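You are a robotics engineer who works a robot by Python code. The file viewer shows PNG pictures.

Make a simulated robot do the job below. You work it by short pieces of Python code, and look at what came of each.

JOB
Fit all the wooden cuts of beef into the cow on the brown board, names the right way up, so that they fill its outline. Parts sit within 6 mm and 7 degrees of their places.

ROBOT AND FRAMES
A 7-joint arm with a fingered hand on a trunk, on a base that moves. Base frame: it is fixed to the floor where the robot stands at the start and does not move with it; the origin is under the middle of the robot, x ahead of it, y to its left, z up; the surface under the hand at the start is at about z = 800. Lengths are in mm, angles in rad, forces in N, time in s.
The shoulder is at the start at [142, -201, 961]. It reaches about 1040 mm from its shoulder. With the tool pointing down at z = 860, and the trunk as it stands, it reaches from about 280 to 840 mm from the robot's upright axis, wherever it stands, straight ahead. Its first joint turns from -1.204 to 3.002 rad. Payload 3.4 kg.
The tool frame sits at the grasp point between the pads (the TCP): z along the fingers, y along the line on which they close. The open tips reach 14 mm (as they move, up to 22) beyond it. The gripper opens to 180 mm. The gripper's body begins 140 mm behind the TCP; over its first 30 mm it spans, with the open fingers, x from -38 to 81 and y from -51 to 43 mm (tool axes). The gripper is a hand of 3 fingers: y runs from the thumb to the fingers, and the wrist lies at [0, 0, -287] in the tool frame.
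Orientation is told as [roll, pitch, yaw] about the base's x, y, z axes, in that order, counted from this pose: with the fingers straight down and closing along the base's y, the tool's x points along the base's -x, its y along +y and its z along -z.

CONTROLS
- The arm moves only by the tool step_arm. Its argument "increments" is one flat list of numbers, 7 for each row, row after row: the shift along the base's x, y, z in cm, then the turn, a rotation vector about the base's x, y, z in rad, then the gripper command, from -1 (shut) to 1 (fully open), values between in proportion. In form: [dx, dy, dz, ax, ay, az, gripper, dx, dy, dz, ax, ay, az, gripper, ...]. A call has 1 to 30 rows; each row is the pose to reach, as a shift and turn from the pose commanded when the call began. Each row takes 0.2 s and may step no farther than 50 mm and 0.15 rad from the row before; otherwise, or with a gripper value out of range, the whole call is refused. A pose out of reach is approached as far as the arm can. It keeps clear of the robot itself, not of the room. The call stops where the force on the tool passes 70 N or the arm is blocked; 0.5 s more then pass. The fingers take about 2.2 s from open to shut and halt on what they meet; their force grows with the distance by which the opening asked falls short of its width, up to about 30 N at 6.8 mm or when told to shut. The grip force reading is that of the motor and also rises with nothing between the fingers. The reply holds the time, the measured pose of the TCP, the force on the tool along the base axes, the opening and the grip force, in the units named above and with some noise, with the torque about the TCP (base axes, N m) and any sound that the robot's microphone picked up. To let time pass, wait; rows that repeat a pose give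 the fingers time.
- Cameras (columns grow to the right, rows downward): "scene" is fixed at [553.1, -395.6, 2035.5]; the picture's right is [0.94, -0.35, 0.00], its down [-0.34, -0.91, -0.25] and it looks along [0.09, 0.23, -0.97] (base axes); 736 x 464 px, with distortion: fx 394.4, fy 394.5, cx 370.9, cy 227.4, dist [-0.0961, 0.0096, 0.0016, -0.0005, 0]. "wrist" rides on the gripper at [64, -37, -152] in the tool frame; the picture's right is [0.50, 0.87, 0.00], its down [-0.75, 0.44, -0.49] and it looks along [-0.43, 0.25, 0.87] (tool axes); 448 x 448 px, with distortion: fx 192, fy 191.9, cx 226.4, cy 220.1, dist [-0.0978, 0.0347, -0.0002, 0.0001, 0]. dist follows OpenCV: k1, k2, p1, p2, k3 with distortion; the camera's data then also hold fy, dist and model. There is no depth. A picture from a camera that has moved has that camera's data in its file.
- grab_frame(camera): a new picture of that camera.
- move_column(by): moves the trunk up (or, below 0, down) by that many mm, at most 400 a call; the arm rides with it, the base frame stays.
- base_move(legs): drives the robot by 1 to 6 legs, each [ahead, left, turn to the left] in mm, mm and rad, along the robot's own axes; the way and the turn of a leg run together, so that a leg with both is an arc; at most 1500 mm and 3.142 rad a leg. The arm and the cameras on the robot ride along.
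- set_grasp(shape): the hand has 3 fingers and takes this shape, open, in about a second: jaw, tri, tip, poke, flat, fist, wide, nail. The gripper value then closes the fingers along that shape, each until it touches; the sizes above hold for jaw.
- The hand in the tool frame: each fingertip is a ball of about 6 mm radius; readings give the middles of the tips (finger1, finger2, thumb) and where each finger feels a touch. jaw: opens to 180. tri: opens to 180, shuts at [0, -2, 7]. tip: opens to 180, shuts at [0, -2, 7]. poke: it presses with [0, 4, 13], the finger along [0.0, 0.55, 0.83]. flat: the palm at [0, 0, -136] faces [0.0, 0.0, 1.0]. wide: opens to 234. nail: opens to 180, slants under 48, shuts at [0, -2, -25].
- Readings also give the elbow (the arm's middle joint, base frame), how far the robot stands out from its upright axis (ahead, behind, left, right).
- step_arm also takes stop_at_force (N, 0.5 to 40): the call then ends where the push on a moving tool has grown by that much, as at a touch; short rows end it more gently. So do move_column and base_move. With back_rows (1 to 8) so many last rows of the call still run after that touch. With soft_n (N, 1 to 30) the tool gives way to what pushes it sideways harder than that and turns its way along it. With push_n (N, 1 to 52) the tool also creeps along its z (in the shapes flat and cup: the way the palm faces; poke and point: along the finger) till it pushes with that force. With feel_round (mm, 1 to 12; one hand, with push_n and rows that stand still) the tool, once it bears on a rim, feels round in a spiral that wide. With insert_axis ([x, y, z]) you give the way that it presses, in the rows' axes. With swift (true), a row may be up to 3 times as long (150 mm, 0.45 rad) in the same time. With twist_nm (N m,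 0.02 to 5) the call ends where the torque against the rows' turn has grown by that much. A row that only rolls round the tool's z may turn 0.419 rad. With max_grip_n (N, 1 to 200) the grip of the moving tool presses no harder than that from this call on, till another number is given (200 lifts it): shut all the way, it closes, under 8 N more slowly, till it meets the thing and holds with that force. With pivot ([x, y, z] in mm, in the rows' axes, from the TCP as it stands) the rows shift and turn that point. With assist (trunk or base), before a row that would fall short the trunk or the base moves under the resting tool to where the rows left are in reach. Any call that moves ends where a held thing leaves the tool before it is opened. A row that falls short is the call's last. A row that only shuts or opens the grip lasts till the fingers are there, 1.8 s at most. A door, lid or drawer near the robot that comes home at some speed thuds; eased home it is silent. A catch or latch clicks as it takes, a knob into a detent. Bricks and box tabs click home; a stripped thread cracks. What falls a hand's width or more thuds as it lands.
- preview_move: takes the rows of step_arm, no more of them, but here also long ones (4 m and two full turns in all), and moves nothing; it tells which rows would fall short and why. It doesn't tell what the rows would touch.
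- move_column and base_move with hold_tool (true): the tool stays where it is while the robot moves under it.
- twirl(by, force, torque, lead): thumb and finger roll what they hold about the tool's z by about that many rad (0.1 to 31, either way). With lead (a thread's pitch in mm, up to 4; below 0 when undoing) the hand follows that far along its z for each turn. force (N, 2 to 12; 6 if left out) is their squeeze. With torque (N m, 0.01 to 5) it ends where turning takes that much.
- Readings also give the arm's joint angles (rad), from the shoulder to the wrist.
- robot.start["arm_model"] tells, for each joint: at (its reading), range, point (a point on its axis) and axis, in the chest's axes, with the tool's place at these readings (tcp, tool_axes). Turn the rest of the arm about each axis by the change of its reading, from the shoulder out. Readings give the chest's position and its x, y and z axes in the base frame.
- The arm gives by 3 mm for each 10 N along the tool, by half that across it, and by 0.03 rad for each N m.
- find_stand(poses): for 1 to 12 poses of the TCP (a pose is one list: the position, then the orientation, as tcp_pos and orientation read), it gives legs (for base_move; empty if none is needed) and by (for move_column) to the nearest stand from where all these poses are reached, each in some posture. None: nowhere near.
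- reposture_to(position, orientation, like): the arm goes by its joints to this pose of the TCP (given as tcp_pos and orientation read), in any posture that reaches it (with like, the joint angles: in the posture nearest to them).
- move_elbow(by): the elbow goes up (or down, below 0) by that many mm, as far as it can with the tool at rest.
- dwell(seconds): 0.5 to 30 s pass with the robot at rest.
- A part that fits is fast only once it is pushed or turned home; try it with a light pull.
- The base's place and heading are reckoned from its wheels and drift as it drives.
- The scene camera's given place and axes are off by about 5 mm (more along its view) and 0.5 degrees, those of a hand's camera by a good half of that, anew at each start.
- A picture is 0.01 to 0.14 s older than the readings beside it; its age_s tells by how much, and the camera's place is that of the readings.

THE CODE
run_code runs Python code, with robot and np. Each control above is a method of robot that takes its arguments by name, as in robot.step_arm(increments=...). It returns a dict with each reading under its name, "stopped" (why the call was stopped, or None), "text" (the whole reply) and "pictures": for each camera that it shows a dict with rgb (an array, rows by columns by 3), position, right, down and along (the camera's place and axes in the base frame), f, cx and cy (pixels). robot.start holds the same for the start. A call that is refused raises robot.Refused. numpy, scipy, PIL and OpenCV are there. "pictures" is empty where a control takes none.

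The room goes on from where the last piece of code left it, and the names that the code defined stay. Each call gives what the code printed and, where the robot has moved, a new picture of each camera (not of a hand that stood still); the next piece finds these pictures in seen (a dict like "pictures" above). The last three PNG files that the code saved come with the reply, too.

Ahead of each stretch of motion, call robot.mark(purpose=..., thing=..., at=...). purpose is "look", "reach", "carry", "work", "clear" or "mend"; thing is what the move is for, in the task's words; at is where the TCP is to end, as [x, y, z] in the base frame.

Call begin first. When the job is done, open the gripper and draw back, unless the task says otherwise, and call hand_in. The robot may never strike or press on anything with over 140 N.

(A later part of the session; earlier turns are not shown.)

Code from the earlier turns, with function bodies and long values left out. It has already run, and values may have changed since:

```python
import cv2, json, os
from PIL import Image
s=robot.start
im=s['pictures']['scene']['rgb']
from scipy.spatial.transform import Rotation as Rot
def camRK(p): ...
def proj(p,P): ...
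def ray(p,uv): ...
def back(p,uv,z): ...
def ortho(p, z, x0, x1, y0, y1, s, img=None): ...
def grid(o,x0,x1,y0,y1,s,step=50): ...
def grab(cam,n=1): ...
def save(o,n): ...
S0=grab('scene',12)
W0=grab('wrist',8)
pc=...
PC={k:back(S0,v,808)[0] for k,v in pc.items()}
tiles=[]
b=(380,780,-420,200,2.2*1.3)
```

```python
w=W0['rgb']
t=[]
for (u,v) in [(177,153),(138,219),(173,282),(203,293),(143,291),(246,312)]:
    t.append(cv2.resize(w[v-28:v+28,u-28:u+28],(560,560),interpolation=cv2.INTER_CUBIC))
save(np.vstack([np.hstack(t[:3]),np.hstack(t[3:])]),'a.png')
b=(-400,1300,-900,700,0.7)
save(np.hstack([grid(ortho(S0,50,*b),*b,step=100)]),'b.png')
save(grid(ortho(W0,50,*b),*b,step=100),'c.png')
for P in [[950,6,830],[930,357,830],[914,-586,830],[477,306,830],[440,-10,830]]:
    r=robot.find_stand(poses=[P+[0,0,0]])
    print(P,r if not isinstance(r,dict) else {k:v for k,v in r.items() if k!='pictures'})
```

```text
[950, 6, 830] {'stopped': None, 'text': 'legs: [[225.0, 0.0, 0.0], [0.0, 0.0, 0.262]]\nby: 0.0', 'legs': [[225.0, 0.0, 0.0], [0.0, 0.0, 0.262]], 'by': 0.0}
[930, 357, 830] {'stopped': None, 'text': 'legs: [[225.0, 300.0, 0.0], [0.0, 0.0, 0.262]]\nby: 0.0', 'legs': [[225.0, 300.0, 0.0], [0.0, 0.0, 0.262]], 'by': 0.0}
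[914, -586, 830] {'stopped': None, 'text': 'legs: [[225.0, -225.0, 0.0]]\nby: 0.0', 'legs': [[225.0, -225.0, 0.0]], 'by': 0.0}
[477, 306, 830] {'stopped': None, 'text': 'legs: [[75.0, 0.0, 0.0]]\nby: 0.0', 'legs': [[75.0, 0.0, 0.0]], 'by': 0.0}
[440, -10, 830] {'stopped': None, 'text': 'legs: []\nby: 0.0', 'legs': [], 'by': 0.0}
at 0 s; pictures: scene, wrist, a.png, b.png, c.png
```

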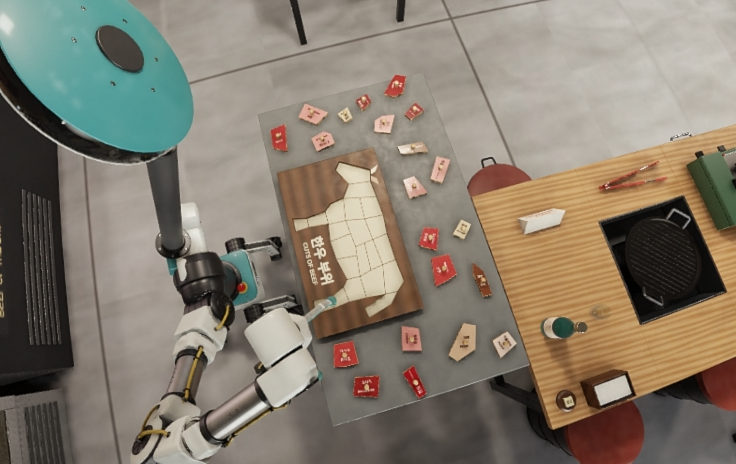

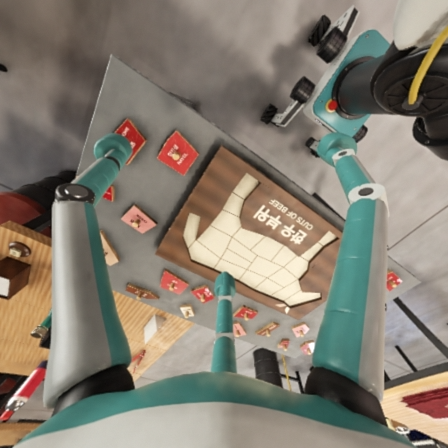

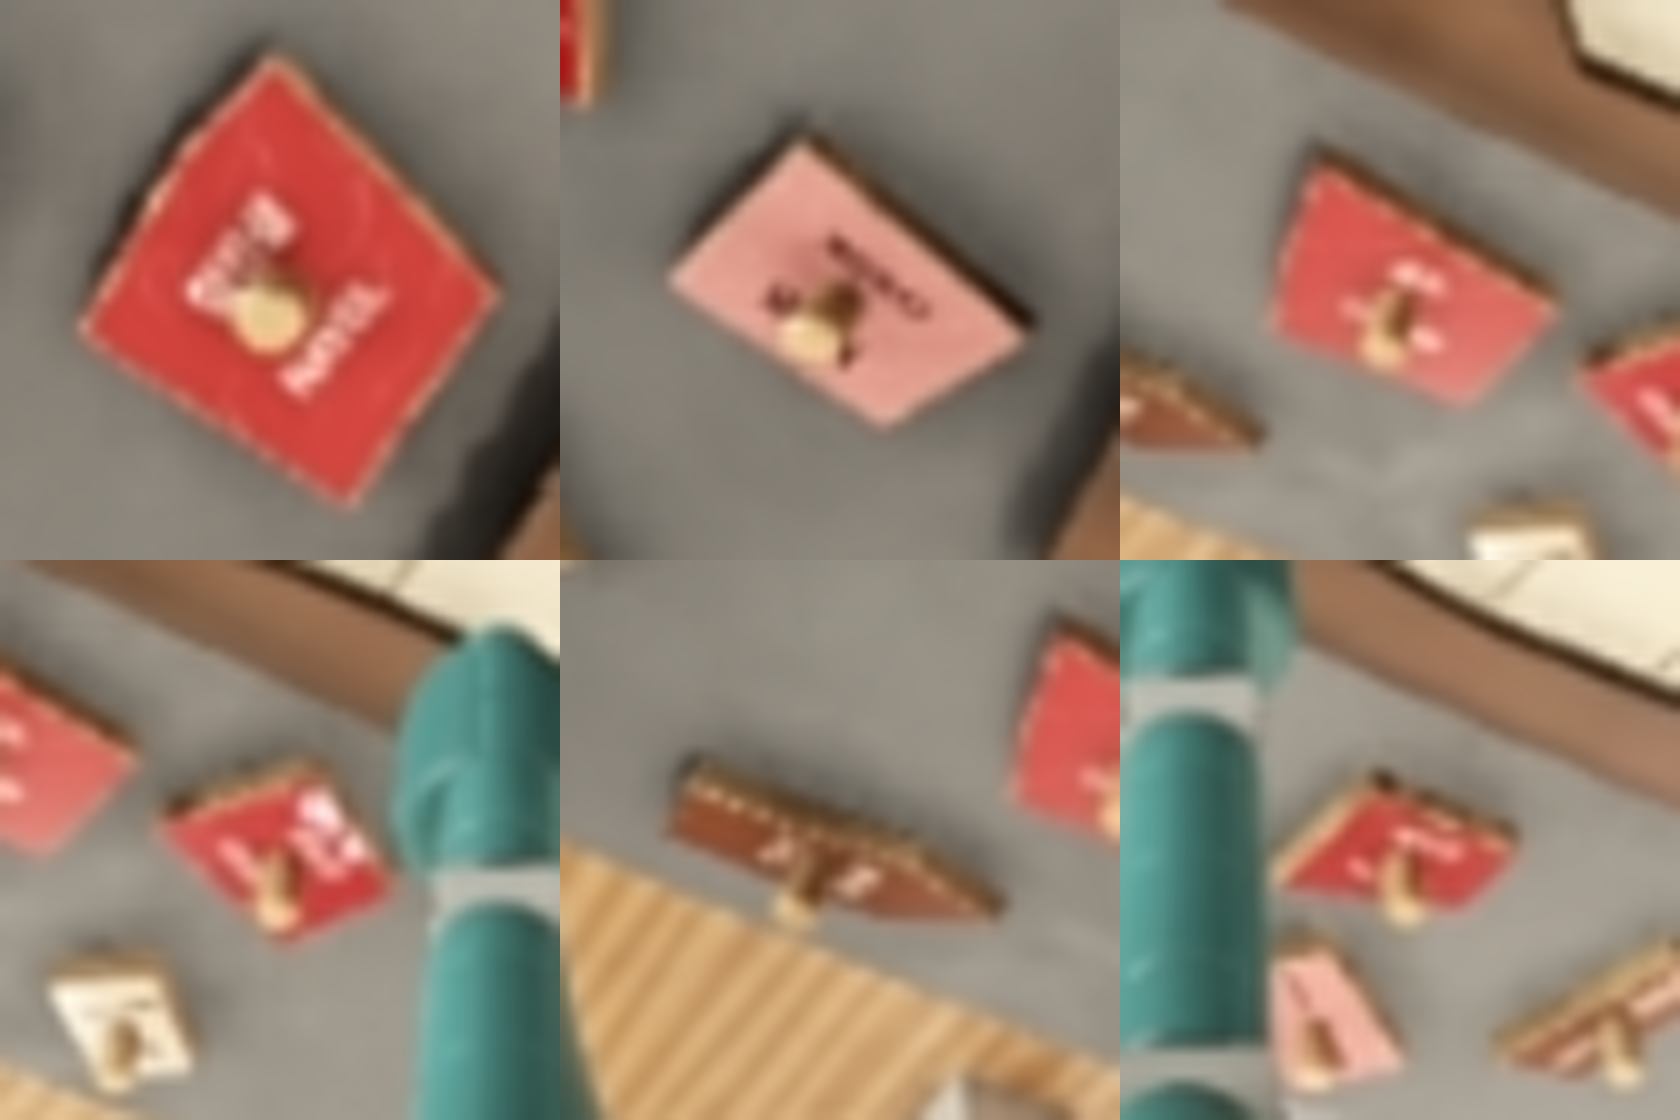

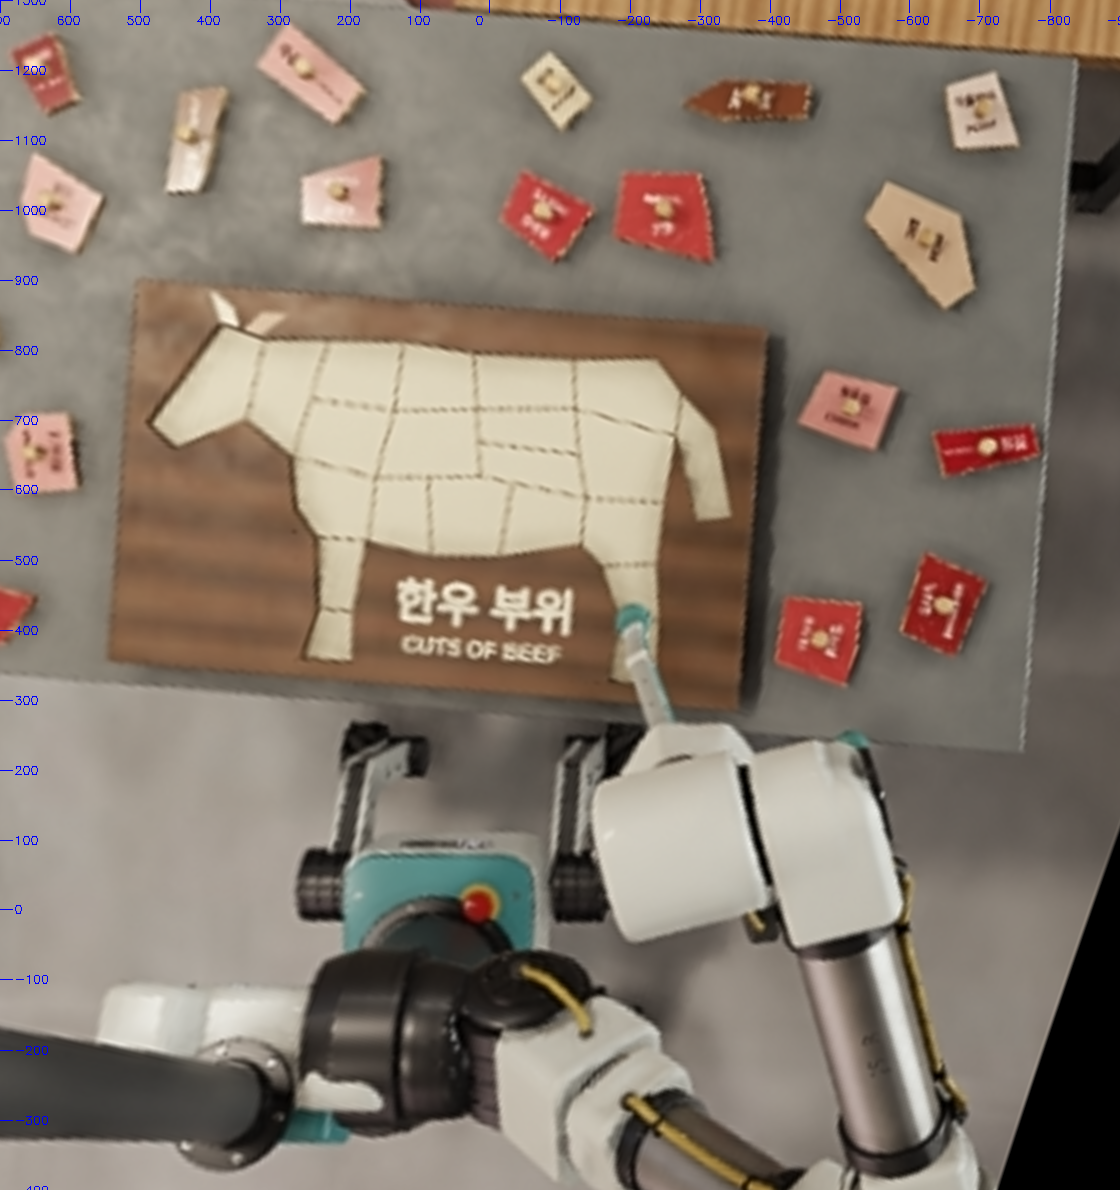

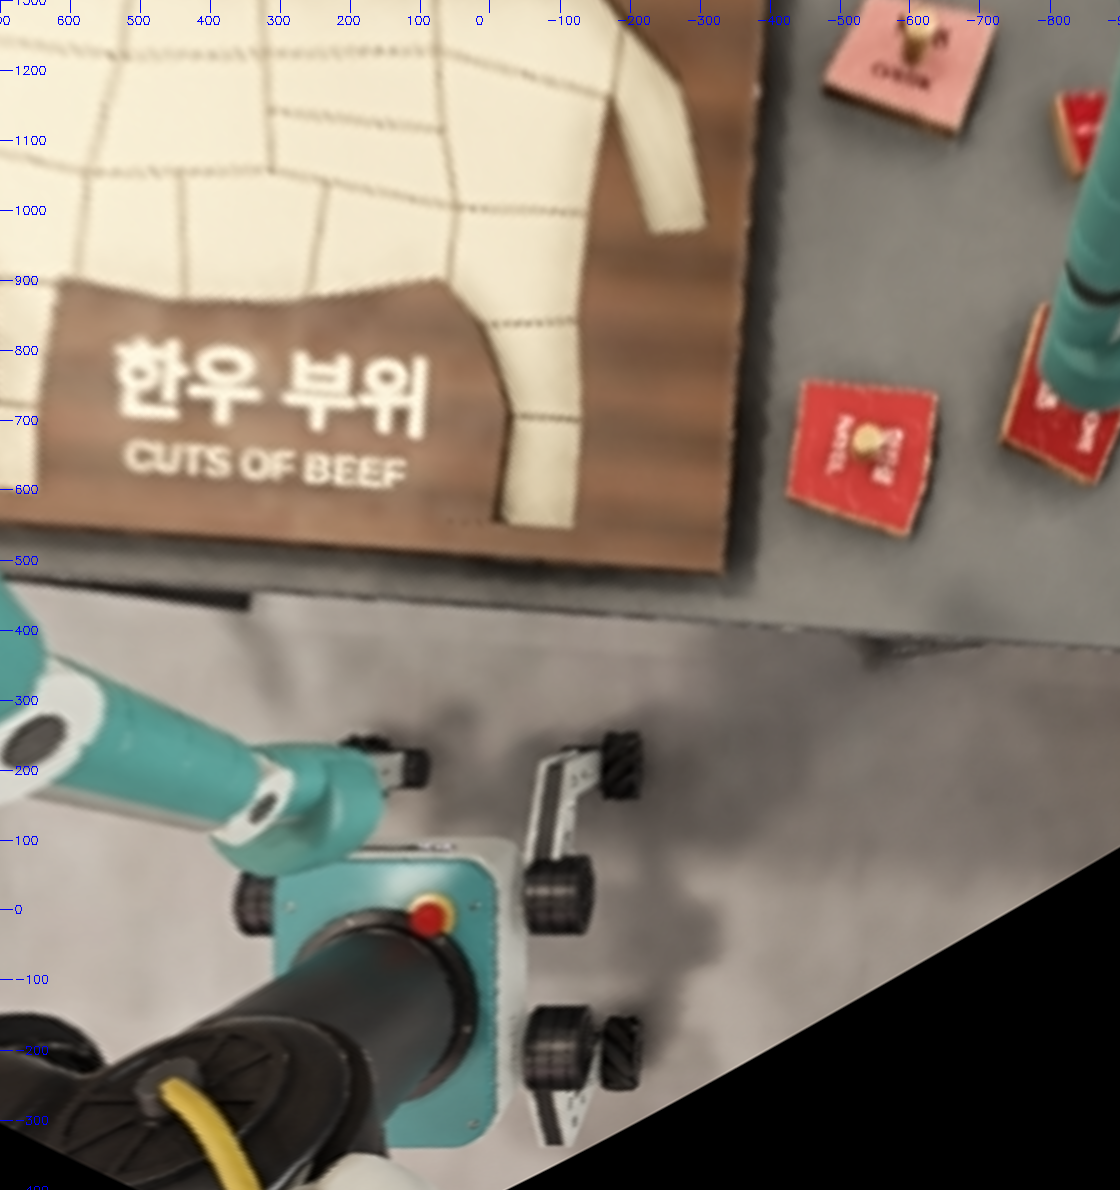

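```python
vp=dict(H0=(146,400),H1=(325,148),H2=(430,186),H3=(388,388),H4=(212,458),T1=(592,188),T2=(783,193),T3=(962,219),T4=(1215,235),T5=(1425,237),T6=(1490,322),T7=(1472,430),
Q1=(1572,412),Q2=(1612,632),Q3=(1527,642),M1=(556,335),M2=(762,364),M3=(970,360),M4=(1222,358),N3=(976,444),N4=(1230,476),L1=(510,483),L2=(714,535),L25=(846,533),L3=(982,531),L35=(1060,549),L4=(1247,585),L5=(1440,598),
B0=(518,608),B1=(570,685),B2=(693,692),B25=(856,732),B35=(1030,733),B4=(1235,705),K1=(1292,757),K2=(1424,752),F1=(577,866),F2=(652,873),F3=(653,995),F4=(538,990),G1=(1327,893),G2=(1424,893),G3=(1418,1058),G4=(1312,1048))
V={k:np.array([780-r/2.86,200-c/2.86]) for k,(c,r) in vp.items()}
cells=dict(head='H0 H1 H2 H3 H4',neck='H2 T1 M1 L1 H3',A1='T1 T2 M2 M1',A2='T2 T3 M3 M2',A3='T3 T4 M4 M3',A4='T4 T5 T6 T7 M4',tail='T6 Q1 Q2 Q3 T7',
B1='M1 M2 L2 L1',B2='M2 M3 N3 L3 L25 L2',B3a='M3 M4 N4 N3',B3b='N3 N4 L4 L35 L3',B4='M4 T7 L5 L4 N4',C1='L1 L2 B2 B1 B0',C2='L2 L25 B25 B2',C3='L25 L3 L35 B35 B25',C4='L35 L4 B4 B35',C5='L4 L5 K2 K1 B4',
fs='B1 B2 F2 F1',ff='F1 F2 F3 F4',hs='K1 K2 G2 G1',hf='G1 G2 G3 G4')
cells={k:v.split() for k,v in cells.items()}
def area_cent(P):
    x,y=P[:,0],P[:,1]; x1,y1=np.roll(x,-1),np.roll(y,-1); c=x*y1-x1*y; A=c.sum()/2
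    return A,np.array([((x+x1)*c).sum(),((y+y1)*c).sum()])/(6*A)
def R2(a): return np.array([[np.cos(a),-np.sin(a)],[np.sin(a),np.cos(a)]])
# masks of the pieces
s_=2.0; masks={}
for k,P in PC.items():
    o=ortho(S0,808,P[0]-70,P[0]+70,P[1]-70,P[1]+70,s_)
    lab=cv2.cvtColor(np.clip(o,0,255).astype(np.uint8),cv2.COLOR_RGB2LAB).astype(float)
    bg=np.median(lab.reshape(-1,3),0)
    d=np.hypot(lab[...,1]-bg[1],lab[...,2]-bg[2]); dl=lab[...,0]-bg[0]
    cen=np.percentile(d[120:160,120:160],50)
    m=((d>max(7,0.42*cen))|(dl>30)).astype(np.uint8)
    m=cv2.morphologyEx(m,cv2.MORPH_CLOSE,np.ones((7,7),np.uint8))
    n,l=cv2.connectedComponents(m); ll=np.bincount(l[125:155,125:155].ravel(),minlength=n); ll[0]=0
    m=(l==ll.argmax()).astype(np.uint8)
    cs,_=cv2.findContours(m,0,1); m=cv2.fillPoly(np.zeros_like(m),[max(cs,key=len)],1); masks[k]=m
res={}
for k,m in masks.items():
    r,c=np.nonzero(m); cr,cc=r.mean(),c.mean()
    out=[]
    for n,vs in cells.items():
        Pp=np.array([V[v] for v in vs]); A,C=area_cent(Pp)
        best=[]
        for a in np.radians(np.arange(-180,180,2)):
            Q=(Pp-C)@R2(a).T
            pts=np.c_[cc-Q[:,1]*s_,cr-Q[:,0]*s_]
            mm=cv2.fillPoly(np.zeros_like(m),[np.round(pts*16).astype(np.int32)],1,shift=4)
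            best.append(((mm&m).sum()/(mm|m).sum(),np.degrees(a)))
        b1=max(best); b2=max(x for x in best if abs((x[1]-b1[1]+180)%360-180)>40)
        out.append((round(b1[0],3),n,round(b1[1]),round(b2[0],3),round(b2[1])))
    out.sort(reverse=True); res[k]=(out,np.array([PC[k][0]+70-(cr+.5)/s_,PC[k][1]+70-(cc+.5)/s_]))
    print(k,round(m.sum()/4),out[:3])
print({n:round(abs(area_cent(np.array([V[v] for v in vs]))[0])) for n,vs in cells.items()})
```

```text
1 4952 [(np.float64(0.953), 'neck', 92, np.float64(0.766), -86), (np.float64(0.868), 'A4', -178, np.float64(0.798), -2), (np.float64(0.831), 'B2', 162, np.float64(0.77), -10)]
2 5250 [(np.float64(0.941), 'B2', -134, np.float64(0.844), 44), (np.float64(0.833), 'neck', 158, np.float64(0.773), -32), (np.float64(0.82), 'B4', 60, np.float64(0.818), -118)]
3 3935 [(np.float64(0.936), 'C5', -80, np.float64(0.875), 98), (np.float64(0.901), 'A1', -80, np.float64(0.885), 102), (np.float64(0.892), 'A2', 100, np.float64(0.86), -78)]
4 2014 [(np.float64(0.891), 'hs', 98, np.float64(0.8), -78), (np.float64(0.812), 'hf', -84, np.float64(0.794), 92), (np.float64(0.74), 'ff', -70, np.float64(0.719), 114)]
5 2372 [(np.float64(0.832), 'hs', -170, np.float64(0.774), 12), (np.float64(0.745), 'hf', 34, np.float64(0.733), -148), (np.float64(0.727), 'C2', 34, np.float64(0.724), -78)]
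6 5252 [(np.float64(0.928), 'A4', -30, np.float64(0.807), 150), (np.float64(0.849), 'head', 78, np.float64(0.747), -98), (np.float64(0.845), 'neck', -120, np.float64(0.785), 60)]
7 2630 [(np.float64(0.845), 'fs', 30, np.float64(0.752), -148), (np.float64(0.775), 'hf', -154, np.float64(0.767), 30), (np.float64(0.75), 'hs', 18, np.float64(0.703), -176)]
8 4045 [(np.float64(0.915), 'C1', -16, np.float64(0.824), 164), (np.float64(0.861), 'C5', -32, np.float64(0.816), 150), (np.float64(0.828), 'A2', 144, np.float64(0.828), -26)]
9 3352 [(np.float64(0.898), 'B3a', 80, np.float64(0.787), -102), (np.float64(0.895), 'B3b', 86, np.float64(0.814), -92), (np.float64(0.799), 'tail', -28, np.float64(0.782), 148)]
10 4270 [(np.float64(0.943), 'A3', -38, np.float64(0.904), 144), (np.float64(0.834), 'A4', 154, np.float64(0.829), -26), (np.float64(0.831), 'neck', 60, np.float64(0.806), -110)]
11 3824 [(np.float64(0.918), 'C4', -174, np.float64(0.749), -14), (np.float64(0.855), 'A2', -172, np.float64(0.779), -6), (np.float64(0.852), 'A1', 2, np.float64(0.79), -160)]
12 4192 [(np.float64(0.922), 'B1', -20, np.float64(0.874), 166), (np.float64(0.906), 'A1', -26, np.float64(0.882), 158), (np.float64(0.894), 'A2', 152, np.float64(0.824), -32)]
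13 2354 [(np.float64(0.86), 'hf', 46, np.float64(0.854), -134), (np.float64(0.841), 'fs', -134, np.float64(0.796), 42), (np.float64(0.79), 'hs', -150, np.float64(0.781), 24)]
14 5954 [(np.float64(0.921), 'B4', -180, np.float64(0.793), 2), (np.float64(0.78), 'C3', 170, np.float64(0.78), -90), (np.float64(0.78), 'B2', -6, np.float64(0.764), 166)]
15 3413 [(np.float64(0.932), 'tail', 78, np.float64(0.828), -102), (np.float64(0.833), 'B3b', -170, np.float64(0.831), 10), (np.float64(0.819), 'B3a', -174, np.float64(0.8), 8)]
16 4134 [(np.float64(0.949), 'B1', -6, np.float64(0.896), 170), (np.float64(0.948), 'A1', -12, np.float64(0.89), 168), (np.float64(0.879), 'C5', 164, np.float64(0.87), -12)]
17 6207 [(np.float64(0.951), 'head', 78, np.float64(0.762), -106), (np.float64(0.788), 'A4', -32, np.float64(0.722), 142), (np.float64(0.745), 'neck', -126, np.float64(0.715), 52)]
18 3320 [(np.float64(0.967), 'C2', 16, np.float64(0.821), -164), (np.float64(0.883), 'A2', 108, np.float64(0.826), -72), (np.float64(0.877), 'C4', 106, np.float64(0.806), -64)]
19 5003 [(np.float64(0.947), 'C3', -98, np.float64(0.9), 168), (np.float64(0.839), 'B4', 170, np.float64(0.824), -92), (np.float64(0.831), 'B1', 8, np.float64(0.805), 100)]
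20 4633 [(np.float64(0.924), 'B1', 82, np.float64(0.891), -98), (np.float64(0.877), 'B2', 72, np.float64(0.871), -112), (np.float64(0.863), 'A1', 76, np.float64(0.845), -106)]
21 3304 [(np.float64(0.94), 'B3a', -166, np.float64(0.79), 6), (np.float64(0.888), 'B3b', -162, np.float64(0.81), 16), (np.float64(0.812), 'tail', 86, np.float64(0.78), -94)]
{'head': 5897, 'neck': 4769, 'A1': 3918, 'A2': 3699, 'A3': 4068, 'A4': 4843, 'tail': 3164, 'B1': 4230, 'B2': 4967, 'B3a': 3111, 'B3b': 3083, 'B4': 5436, 'C1': 3877, 'C2': 3223, 'C3': 4711, 'C4': 3653, 'C5': 3687, 'fs': 2205, 'ff': 1442, 'hs': 1944, 'hf': 1992}
at 0 s; pictures: none, as the robot has not moved
```

```python
match={1:('neck',92),2:('B2',-134),3:('C5',-80),4:('ff',-70),5:('hs',-170),6:('A4',-30),7:('fs',30),8:('C1',-16),9:('B3b',86),10:('A3',-38),11:('C4',-174),12:('A2',152),13:('hf',46),14:('B4',180),15:('tail',78),16:('A1',-12),17:('head',78),18:('C2',16),19:('C3',-98),20:('B1',82),21:('B3a',-166)}
names=dict(neck='neck',B2='ribs',C5='knuckle',ff='front foot',hs='hind shank',A4='rump',fs='front shank',C1='brisket',B3b='flap',A3='striploin',C4='flank',A2='ribeye',hf='hind foot',B4='round',tail='tail',A1='chuck',head='head',C2='plate',C3='navel',B1='shoulder',B3a='tenderloin')
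AM=robot.start['arm_model']; q0=np.array(AM['at']); AP=np.array(AM['point']); AX=np.array(AM['axis']); AX/=np.linalg.norm(AX,axis=1,keepdims=True); RG=np.array(AM['range'])
RD=np.diag([-1.,1,-1])
def Rtool(o): return Rot.from_euler('xyz',o).as_matrix()@RD
def fk(q,cp,cR):
    R=np.eye(3); t=np.zeros(3); pts=[]; ax=[]
    for i in range(7):
        pts.append(R@AP[i]+t); ax.append(R@AX[i])
        Ri=Rot.from_rotvec(AX[i]*(q[i]-q0[i])).as_matrix()
        t=R@(AP[i]-Ri@AP[i])+t; R=R@Ri
    p=R@np.array(AM['tcp'])+t; Rt=R@np.array(AM['tool_axes']).T
    return cp+cR@p, cR@Rt, cp+np.array(pts)@cR.T, np.array(ax)@cR.T
def chest(r): return np.array(r['chest position']),np.array(r['chest axes']).T
p,Rt,pts,ax=fk(np.array(s['joint angles']),*chest(s)); print(p,Rt.round(3),pts.round())
def ik(q,p,R,cp,cR,n=60):
    q=q.copy(); mid=RG.mean(1); half=(RG[:,1]-RG[:,0])/2
    for it in range(n):
        pp,RR,pts,ax=fk(q,cp,cR)
        e=np.r_[(p-pp)/300,Rot.from_matrix(R@RR.T).as_rotvec()]
        J=np.r_[np.cross(ax,pp-pts).T/300,ax.T]
        Ji=J.T@np.linalg.inv(J@J.T+1e-4*np.eye(6))
        g=-((q-mid)/half)**5/half*0.05
        dq=Ji@e+(np.eye(7)-Ji@J)@g
        dq*=min(1,0.2/np.abs(dq).max()); q=np.clip(q+dq,RG[:,0],RG[:,1])
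    pp,RR,pts,ax=fk(q,cp,cR)
    return q,np.linalg.norm(p-pp),pts[3]
cp,cR=chest(s)
for P in [(453,-442),(483,-551),(617,-589),(656,-467),(824,-200),(560,-130),(630,-20),(680,-40),(640,-185),(300,-278),(290,-50),(500,250)]:
    for yaw in [0,]:
        q,e,el=ik(np.array(s['joint angles']),np.array([*P,830.]),Rtool([0,0,yaw]),cp,cR)
        print(P,yaw,q.round(2),round(e,1),el.round())
q,e,el=ik(np.array(s['joint angles']),np.array([560,-130,830.]),Rtool([0,0,0.5]),cp,cR);print(q.round(2))
r=robot.preview_move(increments=[6.3,-9.2,-24,0,0,0,0]); print(r['text'])
```

```text
[ 386.43065216 -344.8403097  1076.52796499] [[-1.     0.002  0.003]
 [ 0.002  1.    -0.005]
 [-0.003 -0.005 -1.   ]] [[ 142. -126.  960.]
 [ 142. -201.  960.]
 [ 115. -283. 1036.]
 [  80. -472. 1227.]
 [ 181. -466. 1287.]
 [ 386. -343. 1364.]
 [ 386. -344. 1309.]]
(453, -442) 0 [ 0.79  2.03 -0.29  1.94 -1.13  1.52  1.77] 0.0 [ 112. -549. 1123.]
(483, -551) 0 [ 0.75  1.97 -0.32  1.62 -1.19  1.58  1.49] 0.0 [ 126. -559. 1103.]
(617, -589) 0 [-0.05  2.13  0.18  1.12 -0.97  1.49  1.28] 0.0 [ 265. -525. 1129.]
(656, -467) 0 [-0.14  2.25  0.3   1.29 -0.92  1.41  1.53] 0.0 [ 301. -494. 1153.]
(824, -200) 0 [-0.8   2.57  1.19  0.74 -1.19  1.66  1.85] 92.3 [ 464. -385. 1064.]
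(560, -130) 0 [-0.24  2.5   0.78  1.86 -0.93  1.28  2.4 ] 0.0 [ 357. -413. 1199.]
(630, -20) 0 [-0.69  2.57  1.31  1.52 -1.16  1.55  2.58] 51.6 [ 450. -384. 1102.]
(680, -40) 0 [-0.73  2.57  1.31  1.36 -1.19  1.58  2.44] 63.3 [ 455. -384. 1090.]
(640, -185) 0 [-0.31  2.49  0.72  1.61 -0.93  1.34  2.17] 0.0 [ 374. -416. 1180.]
(300, -278) 0 [ 1.08  2.09 -0.23  2.51 -0.95  1.5   2.27] 6.7 [  54. -538. 1125.]
(290, -50) 0 [ 0.03  2.57  1.05  2.48 -0.72  1.06  3.  ] 5.9 [ 287. -387. 1265.]
(500, 250) 0 [-0.54  2.57  1.29  1.63 -0.97  1.28  3.  ] 264.1 [ 426. -384. 1145.]
[-0.26  2.49  0.81  1.86 -0.95  1.3   1.92]
every row is in reach
fingertips at the last pose, as now bent (base frame): [[370.0, -393.0, 828.0], [536.0, -393.0, 828.0], [452.0, -537.0, 828.0]]
at 0 s; pictures: scene, wrist
```

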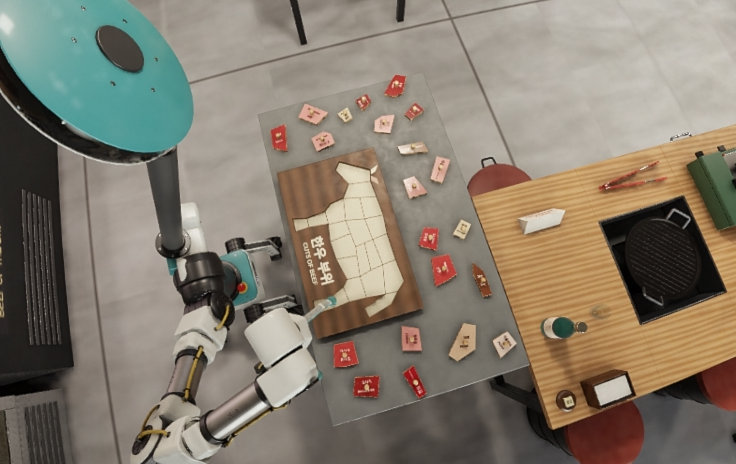

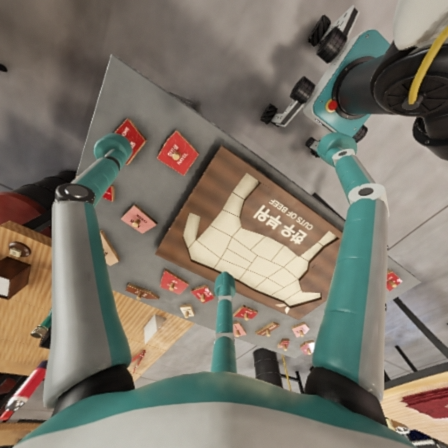

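```python
import time
t0=time.time()
cur=np.array(s['tcp_pos'])
def prev(P,yaw):
    d=(np.array(P)-cur)/10
    r=robot.preview_move(increments=[*map(float,d),0,0,float(yaw),0])
    return r
for P in [(824,-200,830),(680,-40,830),(630,-20,830),(500,250,830),(670,95,830),(300,-278,830),(290,-50,830),(799,-535,830),(830,-309,830),(780,0,830),(700,100,830)]:
    r=prev(P,1.5); print(P,r['text'][:400])
print(time.time()-t0, r.keys())
```

```text
(824, -200, 830) would fall short: row 1 (row 1: joint 2 at its end (1 is at the shoulder); short by 64.0 mm and 0.192 rad; another posture of the arm reaches the last pose; with assist the robot looks for a place from which the rows are in reach)
fingertips at the last pose, as now bent (base frame): [[770.0, -279.0, 824.0], [782.0, -113.0, 824.0], [919.0, -206.0, 824.0]]
(680, -40, 830) would fall short: row 1 (row 1: joint 2 at its end (1 is at the shoulder); short by 71.0 mm and 0.227 rad; another posture of the arm reaches the last pose; with assist the robot looks for a place from which the rows are in reach)
fingertips at the last pose, as now bent (base frame): [[626.0, -119.0, 824.0], [638.0, 47.0, 824.0], [775.0, -46.0, 824.0]]
(630, -20, 830) would fall short: row 1 (row 1: joint 2 at its end (1 is at the shoulder); short by 63.0 mm and 0.209 rad; another posture of the arm reaches the last pose; with assist the robot looks for a place from which the rows are in reach)
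fingertips at the last pose, as now bent (base frame): [[576.0, -99.0, 824.0], [588.0, 67.0, 824.0], [725.0, -26.0, 824.0]]
(500, 250, 830) would fall short: row 1 (row 1: joint 2 at its end (1 is at the shoulder); short by 311.0 mm and 0.716 rad; another posture of the arm reaches the last pose; with assist the robot looks for a place from which the rows are in reach)
fingertips at the last pose, as now bent (base frame): [[446.0, 171.0, 824.0], [458.0, 337.0, 824.0], [595.0, 244.0, 824.0]]
(670, 95, 830) would fall short: row 1 (row 1: joint 2 at its end (1 is at the shoulder); short by 206.0 mm and 0.541 rad; another posture of the arm reaches the last pose; with assist the robot looks for a place from which the rows are in reach)
fingertips at the last pose, as now bent (base frame): [[616.0, 16.0, 824.0], [628.0, 182.0, 824.0], [765.0, 89.0, 824.0]]
(300, -278, 830) would fall short: row 1 (row 1: joint 4 at its end (1 is at the shoulder); short by 5.0 mm and 0.017 rad; the last pose is in reach with the trunk moved by -50.0 mm; with assist the robot looks for a place from which the rows are in reach)
fingertips at the last pose, as now bent (base frame): [[246.0, -357.0, 824.0], [258.0, -191.0, 824.0], [395.0, -284.0, 824.0]]
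(290, -50, 830) every row is in reach
fingertips at the last pose, as now bent (base frame): [[236.0, -129.0, 824.0], [248.0, 37.0, 824.0], [385.0, -56.0, 824.0]]
(799, -535, 830) would fall short: row 1 (row 1: joint 2 at its end (1 is at the shoulder); short by 12.0 mm and 0.035 rad; another posture of the arm reaches the last pose; with assist the robot looks for a place from which the rows are in reach)
fingertips at the last pose, as now bent (base frame): [[745.0, -614.0, 824.0], [757.0, -448.0, 824.0], [894.0, -541.0, 824.0]]
(830, -309, 830) would fall short: row 1 (row 1: joint 2 at its end (1 is at the shoulder); short by 20.0 mm and 0.07 rad; another posture of the arm reaches the last pose; with assist the robot looks for a place from which the rows are in reach)
fingertips at the last pose, as now bent (base frame): [[776.0, -388.0, 824.0], [788.0, -222.0, 824.0], [925.0, -315.0, 824.0]]
(780, 0, 830) would fall short: row 1 (row 1: joint 2 at its end (1 is at the shoulder); short by 182.0 mm and 0.471 rad; another posture of the arm reaches the last pose; with assist the robot looks for a place from which the rows are in reach)
fingertips at the last pose, as now bent (base frame): [[726.0, -79.0, 824.0], [738.0, 87.0, 824.0], [875.0, -6.0, 824.0]]
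(700, 100, 830) would fall short: row 1 (row 1: joint 2 at its end (1 is at the shoulder); short by 224.0 mm and 0.559 rad; another posture of the arm reaches the last pose; with assist the robot looks for a place from which the rows are in reach)
fingertips at the last pose, as now bent (base frame): [[646.0, 21.0, 824.0], [658.0, 187.0, 824.0], [795.0, 94.0, 824.0]]
5.200292110443115 dict_keys(['stopped', 'text', 'would fall short', 'fingertips at the last pose, as now bent (base frame)', 'pictures'])
at 0 s; pictures: scene, wrist
```

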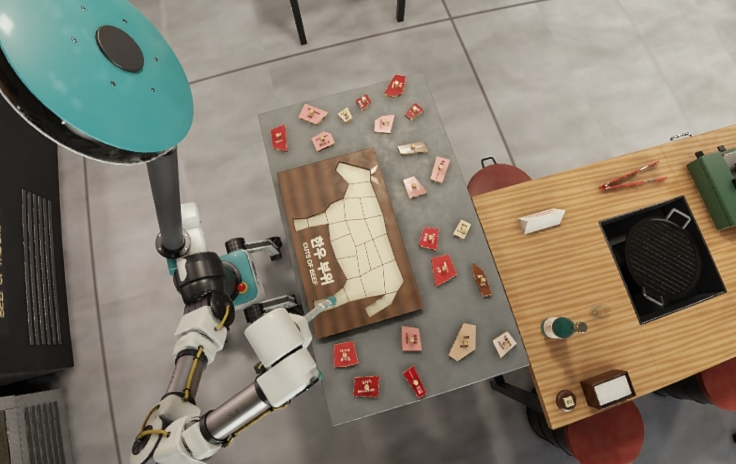

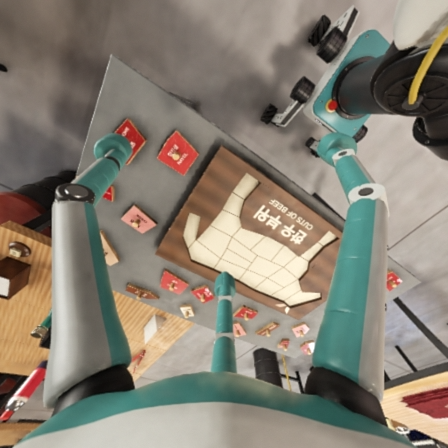

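```python
from scipy.optimize import minimize, least_squares
def rodr(a,t):
    K=np.array([[0,-a[2],a[1]],[a[2],0,-a[0]],[-a[1],a[0],0]]); return np.eye(3)+np.sin(t)*K+(1-np.cos(t))*K@K
def rodrN(a,t):
    K=np.array([[0,-a[2],a[1]],[a[2],0,-a[0]],[-a[1],a[0],0]]); return np.eye(3)+np.sin(t)[:,None,None]*K+(1-np.cos(t))[:,None,None]*(K@K)
def fkN(Q,cp,cR):
    n=len(Q); R=np.tile(np.eye(3),(n,1,1)); t=np.zeros((n,3)); pts=[]; ax=[]
    for i in range(7):
        pts.append(R@AP[i]+t); ax.append(R@AX[i]); Ri=rodrN(AX[i],Q[:,i]-q0[i])
        t=np.einsum('nij,nj->ni',R,AP[i]-Ri@AP[i])+t; R=R@Ri
    p=R@np.array(AM['tcp'])+t; Rt=R@np.array(AM['tool_axes']).T
    return cp+p@cR.T, cR@Rt, cp+np.stack(pts,1)@cR.T, np.stack(ax,1)@cR.T
def ikN(Q,P,cp,cR,n=150):
    # tool straight down, yaw free; barrier on joint limits
    Q=Q.copy()
    for it in range(n):
        pp,RR,pts,ax=fkN(Q,cp,cR); z=RR[:,:,2]
        e=np.c_[(P-pp)/300,np.cross(z,[0,0,-1.])[:,:2]]
        J=np.concatenate([np.cross(ax,pp[:,None]-pts)/300,ax[:,:,:2]],2).transpose(0,2,1)[:,:,:6]
        lo=Q[:,:6]-RG[:6,0]; hi=RG[:6,1]-Q[:,:6]
        g=np.exp(-lo/0.15)-np.exp(-hi/0.15); H=(np.exp(-lo/0.15)+np.exp(-hi/0.15))/0.15
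        w=0.002
        A=np.einsum('nki,nkj->nij',J,J)+np.eye(6)*(w*H+2e-3)[:,None,:]
        dq=np.linalg.solve(A,(np.einsum('nki,nk->ni',J,e)+w*g)[...,None])[...,0]
        dq*=np.minimum(1,0.15/np.abs(dq).max(1))[:,None]; Q[:,:6]=np.clip(Q[:,:6]+dq,RG[:6,0],RG[:6,1])
    pp,RR,pts,ax=fkN(Q,cp,cR)
    mar=np.minimum(Q[:,:6]-RG[:6,0],RG[:6,1]-Q[:,:6])
    return Q,np.linalg.norm(P-pp,axis=1),mar,pts[:,3],RR
xs=np.arange(900,-1,-50); ys=np.arange(450,-951,-50)
X,Y=np.meshgrid(xs,ys,indexing='ij'); P=np.c_[X.ravel(),Y.ravel(),np.full(X.size,850.)]
maps={}
for nm,qs in dict(A=[-0.14,2.25,0.3,1.29,-0.92,1.41,1.5],B=[2.3,0.6,-1.9,1.4,-1.1,1.55,1.5]).items():
    Q,e,mar,el,RR=ikN(np.tile(qs,(len(P),1)).astype(float),P,cp,cR); maps[nm]=(Q,e,mar,el)
    print(nm); print('    ',' '.join('%4d'%y for y in ys))
    m=np.where(e<4,mar.min(1)*100,-1).reshape(X.shape)
    for i,x in enumerate(xs): print('%4d'%x,' '.join('%4d'%v if v>=0 else '   .' for v in m[i]))
    if nm=='B':
        m=np.where(e<4,el[:,2],-1).reshape(X.shape)
        for i,x in enumerate(xs): print('%4d'%x,' '.join('%4d'%v if v>=0 else '   .' for v in m[i]))
```

```text
33   33   30   19    .    .    .    .    .    .
 650    .    .    .    .    .    .    .    .    .    .    .    2   11   19   26   32   36   39   41   41   41   40   37   27    .    .    .    .    .
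 600    .    .    .    .    .    .    .    .    .    .    .    8   18   26   33   39   42   45   46   46   47   46   45   42   30    .    .    .    .
 550    .    .    .    .    .    .    .    .    .    .    1   13   23   32   39   44   47   48   49   48   48   48   47   46   44   28    .    .    .
 500    .    .    .    .    .    .    .    .    .    .    4   17   28   38   45   48   49   49   49   48   48   48   48   48   47   44    .    .    .
 450    .    .    .    .    .    .    .    .    .    .    6   20   33   35   36   39   44   48   47   47   46   46   47   47   48   47   38    .    .
 400    .    .    .    .    .    .    .    .    .    .    7   22   22   21   23   26   32   40   44   43   42   42   43   44   46   48   46    .    .
 350    .    .    .    .    .    .    .    .    .    .    6   14   10    9   10   15   21   30   38   36   36   36   37   39   42   45   47   34    .
 300    .    .    .    .    .    .    .    .    .    .    3    3    0    .    0    4   12   21   30   28   28   28   30   33   37   41   45   45    .
 250    .    .    .    .    .    .    .    .    .    .    0    .    .    .    .    .    4   14   20   19   19   20   23   26   31   36   41   46    .
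 200    .    .    .    .    .    .    .    .    .    .    .    .    .    .    .    .    0   10    9    8    9   11   15   19   24   30   37   44    .
 150    .    .    .    .    .    .    .    .    .    .    .    .    .    .    .    .    .    0    .    .    0    3    7   12   18   25   32   42    .
 100    .    .    .    .    .    .    .    .    .    .    .    .    .    .    .    .    .    .    .    .    .    .    0    5   12   19   28   41    .
  50    .    .    .    .    .    .    .    .    .    .    .    .    .    .    .    .    .    .    .    .    .    .    .    0    6   14   24   40    .
   0    .    .    .    .    .    .    .    .    .    .    .    .    .    .    .    .    .    .    .    .    .    .    .    .    1   10   20   42    .
B
      450  400  350  300  250  200  150  100   50    0  -50 -100 -150 -200 -250 -300 -350 -400 -450 -500 -550 -600 -650 -700 -750 -800 -850 -900 -950
 900    .    .    .    .    .    .    .    .    .    .    .    .    .    .    .    .    .    .    .    .    .    .    .    .    .    .    .    .    .
 850    .    .    .    .    .    .    .    .    .    .   15   26   28   28   27   25   13    .    .    .    .    .    .    .    .    .    .    .    .
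 800    .    .    .    .    .    .    .   15   31   34   35   36   36   35   34   32   31   29   26   14    .    .    .    .    .    .    .    .    .
 750    .    .    .    .    .    .   19   35   39   40   40   39   38   37   35   33   32   30   29   27   25    .    .    .    .    .    .    .    .
 700    .    .    .    .    .   17   32   41   42   42   41   40   38   36   34   32   30   28   27   26   25   24   21    .    .    .    .    .    .
 650    .    .    .    .   10   26   40   44   44   43   42   40   38   35   32   30   27   25   23   21   21   21   21   21    .    .    .    .    .
 600    .    .    .    1   17   32   45   45   44   43   41   39   36   33   30   26   23   20   17   15   14   14   15   18   20    .    .    .    .
 550    .    .    .    7   21   35   46   46   45   43   41   38   35   31   27   22   18   14   10    7    6    5    6    9   14   11    .    .    .
 500    .    .    .    9   23   37   47   46   45   43   41   38   34   29   24   18   12    7    3    0    .    .    .    0    4   12    .    .    .
 450    .    .    .   10   23   36   47   47   45   44   41   37   33   27   21   14    7    0   47   47   46   46   47   47    .    1   13    .    .
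 400    .    .    .    9   22   35   47   47   46   40   32   27   23   22   17    9    1   40   44   43   42   42   43   44   46   48    2    .    .
 350    .    .    .    7   19   31   43   48   40   30   21   15   11   10   11    4   21   30   38   36   36   36   37   39   42   45   41    .    .
 300    .    .    .    4   15   26   38   43   31   21   12    4    0    .    0    4   12   21   30   28   28   28   30   33   37   41   45    0    .
 250    .    .    .    0   10   21   31   37   25   14    4    .    .    .    .    .    4   14   20   19   19   20   23   26   31   36   41   47    .
 200    .    .    .    .    5   14   23   32   21    9    .    .    .    .    .    .    0   10    9    8    9   11   15   19   24   30   37   45    .
 150    .    .    .    .    0    8   15   23   19    7    .    .    .    .    .    .    .    0    .    .    0    3    7   12   18   25   32   43    .
 100    .    .    .    .    .    1    8   14   19    7    .    .    .    .    .    .    .    .    .    .    .    .    0    5   12   19   28   41    .
  50    .    .    .    .    .    .    0    6   11    9    0    .    .    .    .    .    .    .    .    .    .    .    .    0    6   14   24   41    .
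   0    .    .    .    .    .    .    .    .    2    3    3    .    .    .    .    .    .    .    .    .    .    .    .    .    1   10   21   42    .
 900    .    .    .    .    .    .    .    .    .    .    .    .    .    .    .    .    .    .    .    .    .    .    .    .    .    .    .    .    .
 850    .    .    .    .    .    .    .    .    .    . 1052 1062 1067 1068 1066 1060 1051    .    .    .    .    .    .    .    .    .    .    .    .
 800    .    .    .    .    .    .    . 1055 1076 1088 1093 1096 1095 1093 1090 1086 1081 1074 1066 1051    .    .    .    .    .    .    .    .    .
 750    .    .    .    .    .    . 1079 1095 1104 1108 1109 1108 1105 1101 1096 1091 1086 1081 1076 1071 1063    .    .    .    .    .    .    .    .
 700    .    .    .    .    . 1090 1105 1114 1117 1118 1116 1112 1107 1101 1094 1088 1081 1076 1071 1068 1065 1062 1054    .    .    .    .    .    .
 650    .    .    .    . 1093 1109 1119 1123 1124 1122 1118 1112 1105 1097 1088 1080 1071 1064 1058 1054 1052 1053 1055 1054    .    .    .    .    .
 600    .    .    . 1093 1110 1121 1126 1128 1127 1123 1117 1110 1101 1091 1080 1068 1057 1047 1039 1034 1031 1032 1037 1046 1052    .    .    .    .
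 550    .    .    . 1109 1121 1128 1131 1131 1128 1123 1116 1107 1096 1083 1069 1055 1040 1027 1017 1009 1006 1006 1011 1021 1037 1053    .    .    .
 500    .    .    . 1122 1129 1133 1134 1133 1129 1123 1115 1104 1091 1075 1057 1039 1021 1005  992  983    .    .    .  992 1008 1034    .    .    .
 450    .    .    . 1132 1136 1137 1137 1135 1130 1124 1114 1102 1086 1067 1045 1022 1001  982 1136 1135 1135 1136 1136 1136    . 1003 1046    .    .
 400    .    .    . 1143 1143 1142 1140 1137 1132 1124 1114 1100 1081 1059 1033 1005  980 1128 1126 1124 1125 1127 1130 1133 1135 1132 1011    .    .
 350    .    .    . 1155 1152 1148 1144 1139 1133 1125 1114 1099 1079 1053 1021  988 1116 1111 1108 1108 1110 1114 1119 1125 1130 1133 1107    .    .
 300    .    .    . 1168 1163 1157 1150 1143 1136 1126 1114 1098 1078    . 1011 1102 1094 1087 1085 1086 1090 1096 1104 1113 1122 1130 1132 1014    .
 250    .    .    . 1183 1178 1170 1161 1151 1141 1128 1113    .    .    .    .    . 1064 1056 1055 1058 1065 1075 1086 1098 1111 1123 1131 1121    .
 200    .    .    .    . 1194 1187 1178 1167 1153 1136    .    .    .    .    .    . 1024 1019 1021 1027 1038 1051 1066 1082 1098 1115 1128 1127    .
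 150    .    .    .    . 1209 1205 1198 1190 1178 1161    .    .    .    .    .    .    .  978    .    . 1009 1026 1044 1063 1084 1104 1124 1129    .
 100    .    .    .    .    . 1221 1218 1214 1209 1200    .    .    .    .    .    .    .    .    .    .    .    . 1022 1045 1069 1094 1120 1129    .
  50    .    .    .    .    .    . 1234 1235 1235 1234 1233    .    .    .    .    .    .    .    .    .    .    .    . 1027 1055 1084 1117 1124    .
   0    .    .    .    .    .    .    .    . 1252 1257 1263    .    .    .    .    .    .    .    .    .    .    .    .    . 1042 1076 1121 1106    .
at 0 s; pictures: none, as the robot has not moved
```

```python
Q,e,mar,el=maps['A']; m=np.where(e<4,mar.min(1)*100,-1).reshape(X.shape)
print('    ',' '.join('%4d'%y for y in ys[8:]))
for i,x in enumerate(xs[:8]): print('%4d'%x,' '.join('%4d'%v if v>=0 else '   .' for v in m[i][8:]))
Q,e,mar,el=maps['B']
for P_ in [(800,-200),(600,0),(500,200),(400,-200),(700,-500),(300,0)]:
    i=np.argmin(np.hypot(P[:,0]-P_[0],P[:,1]-P_[1])); print(P_,Q[i].round(2),el[i].round())
save(cv2.resize(S0['rgb'],None,fx=2.6,fy=2.6,interpolation=cv2.INTER_CUBIC),'a.png')
save(cv2.resize(np.clip(W0['rgb'][0:260,80:448]*1.3,0,255),None,fx=4.5,fy=4.5,interpolation=cv2.INTER_CUBIC),'b.png')
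```

```text
50    0  -50 -100 -150 -200 -250 -300 -350 -400 -450 -500 -550 -600 -650 -700 -750 -800 -850 -900 -950
 900    .    .    .    .    .    .    .    .    .    .    .    .    .    .    .    .    .    .    .    .    .
 850    .    .    .    .    .    .    .    .    .    .    .    .    .    .    .    .    .    .    .    .    .
 800    .    .    .    .    .    .    .    1    4    6    5    .    .    .    .    .    .    .    .    .    .
 750    .    .    .    .    .    2    8   14   18   20   22   21   18    3    .    .    .    .    .    .    .
 700    .    .    .    .    3   11   18   24   28   31   33   33   33   30   19    .    .    .    .    .    .
 650    .    .    .    2   11   19   26   32   36   39   41   41   41   40   37   27    .    .    .    .    .
 600    .    .    .    8   18   26   33   39   42   45   46   46   47   46   45   42   30    .    .    .    .
 550    .    .    1   13   23   32   39   44   47   48   49   48   48   48   47   46   44   28    .    .    .
(800, -200) [ 2.42  0.45 -2.01  0.82 -1.13  1.65  1.5 ] [ 475. -342. 1094.]
(600, 0) [ 2.48  0.43 -1.79  1.56 -1.13  1.57  1.5 ] [ 466. -331. 1124.]
(500, 200) [ 2.47 -0.03 -1.67  1.42 -1.08  1.54  1.5 ] [ 484. -157. 1134.]
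(400, -200) [ 2.55  1.13 -1.63  2.29 -1.1   1.75  1.5 ] [ 305. -536. 1059.]
(700, -500) [ 2.54  0.99 -2.02  0.96 -1.34  1.75  1.5 ] [ 350. -507. 1068.]
(300, 0) [ 2.45  0.38 -1.37  2.3  -1.01  1.55  1.5 ] [ 471. -314. 1127.]
at 0 s; pictures: a.png, b.png
```

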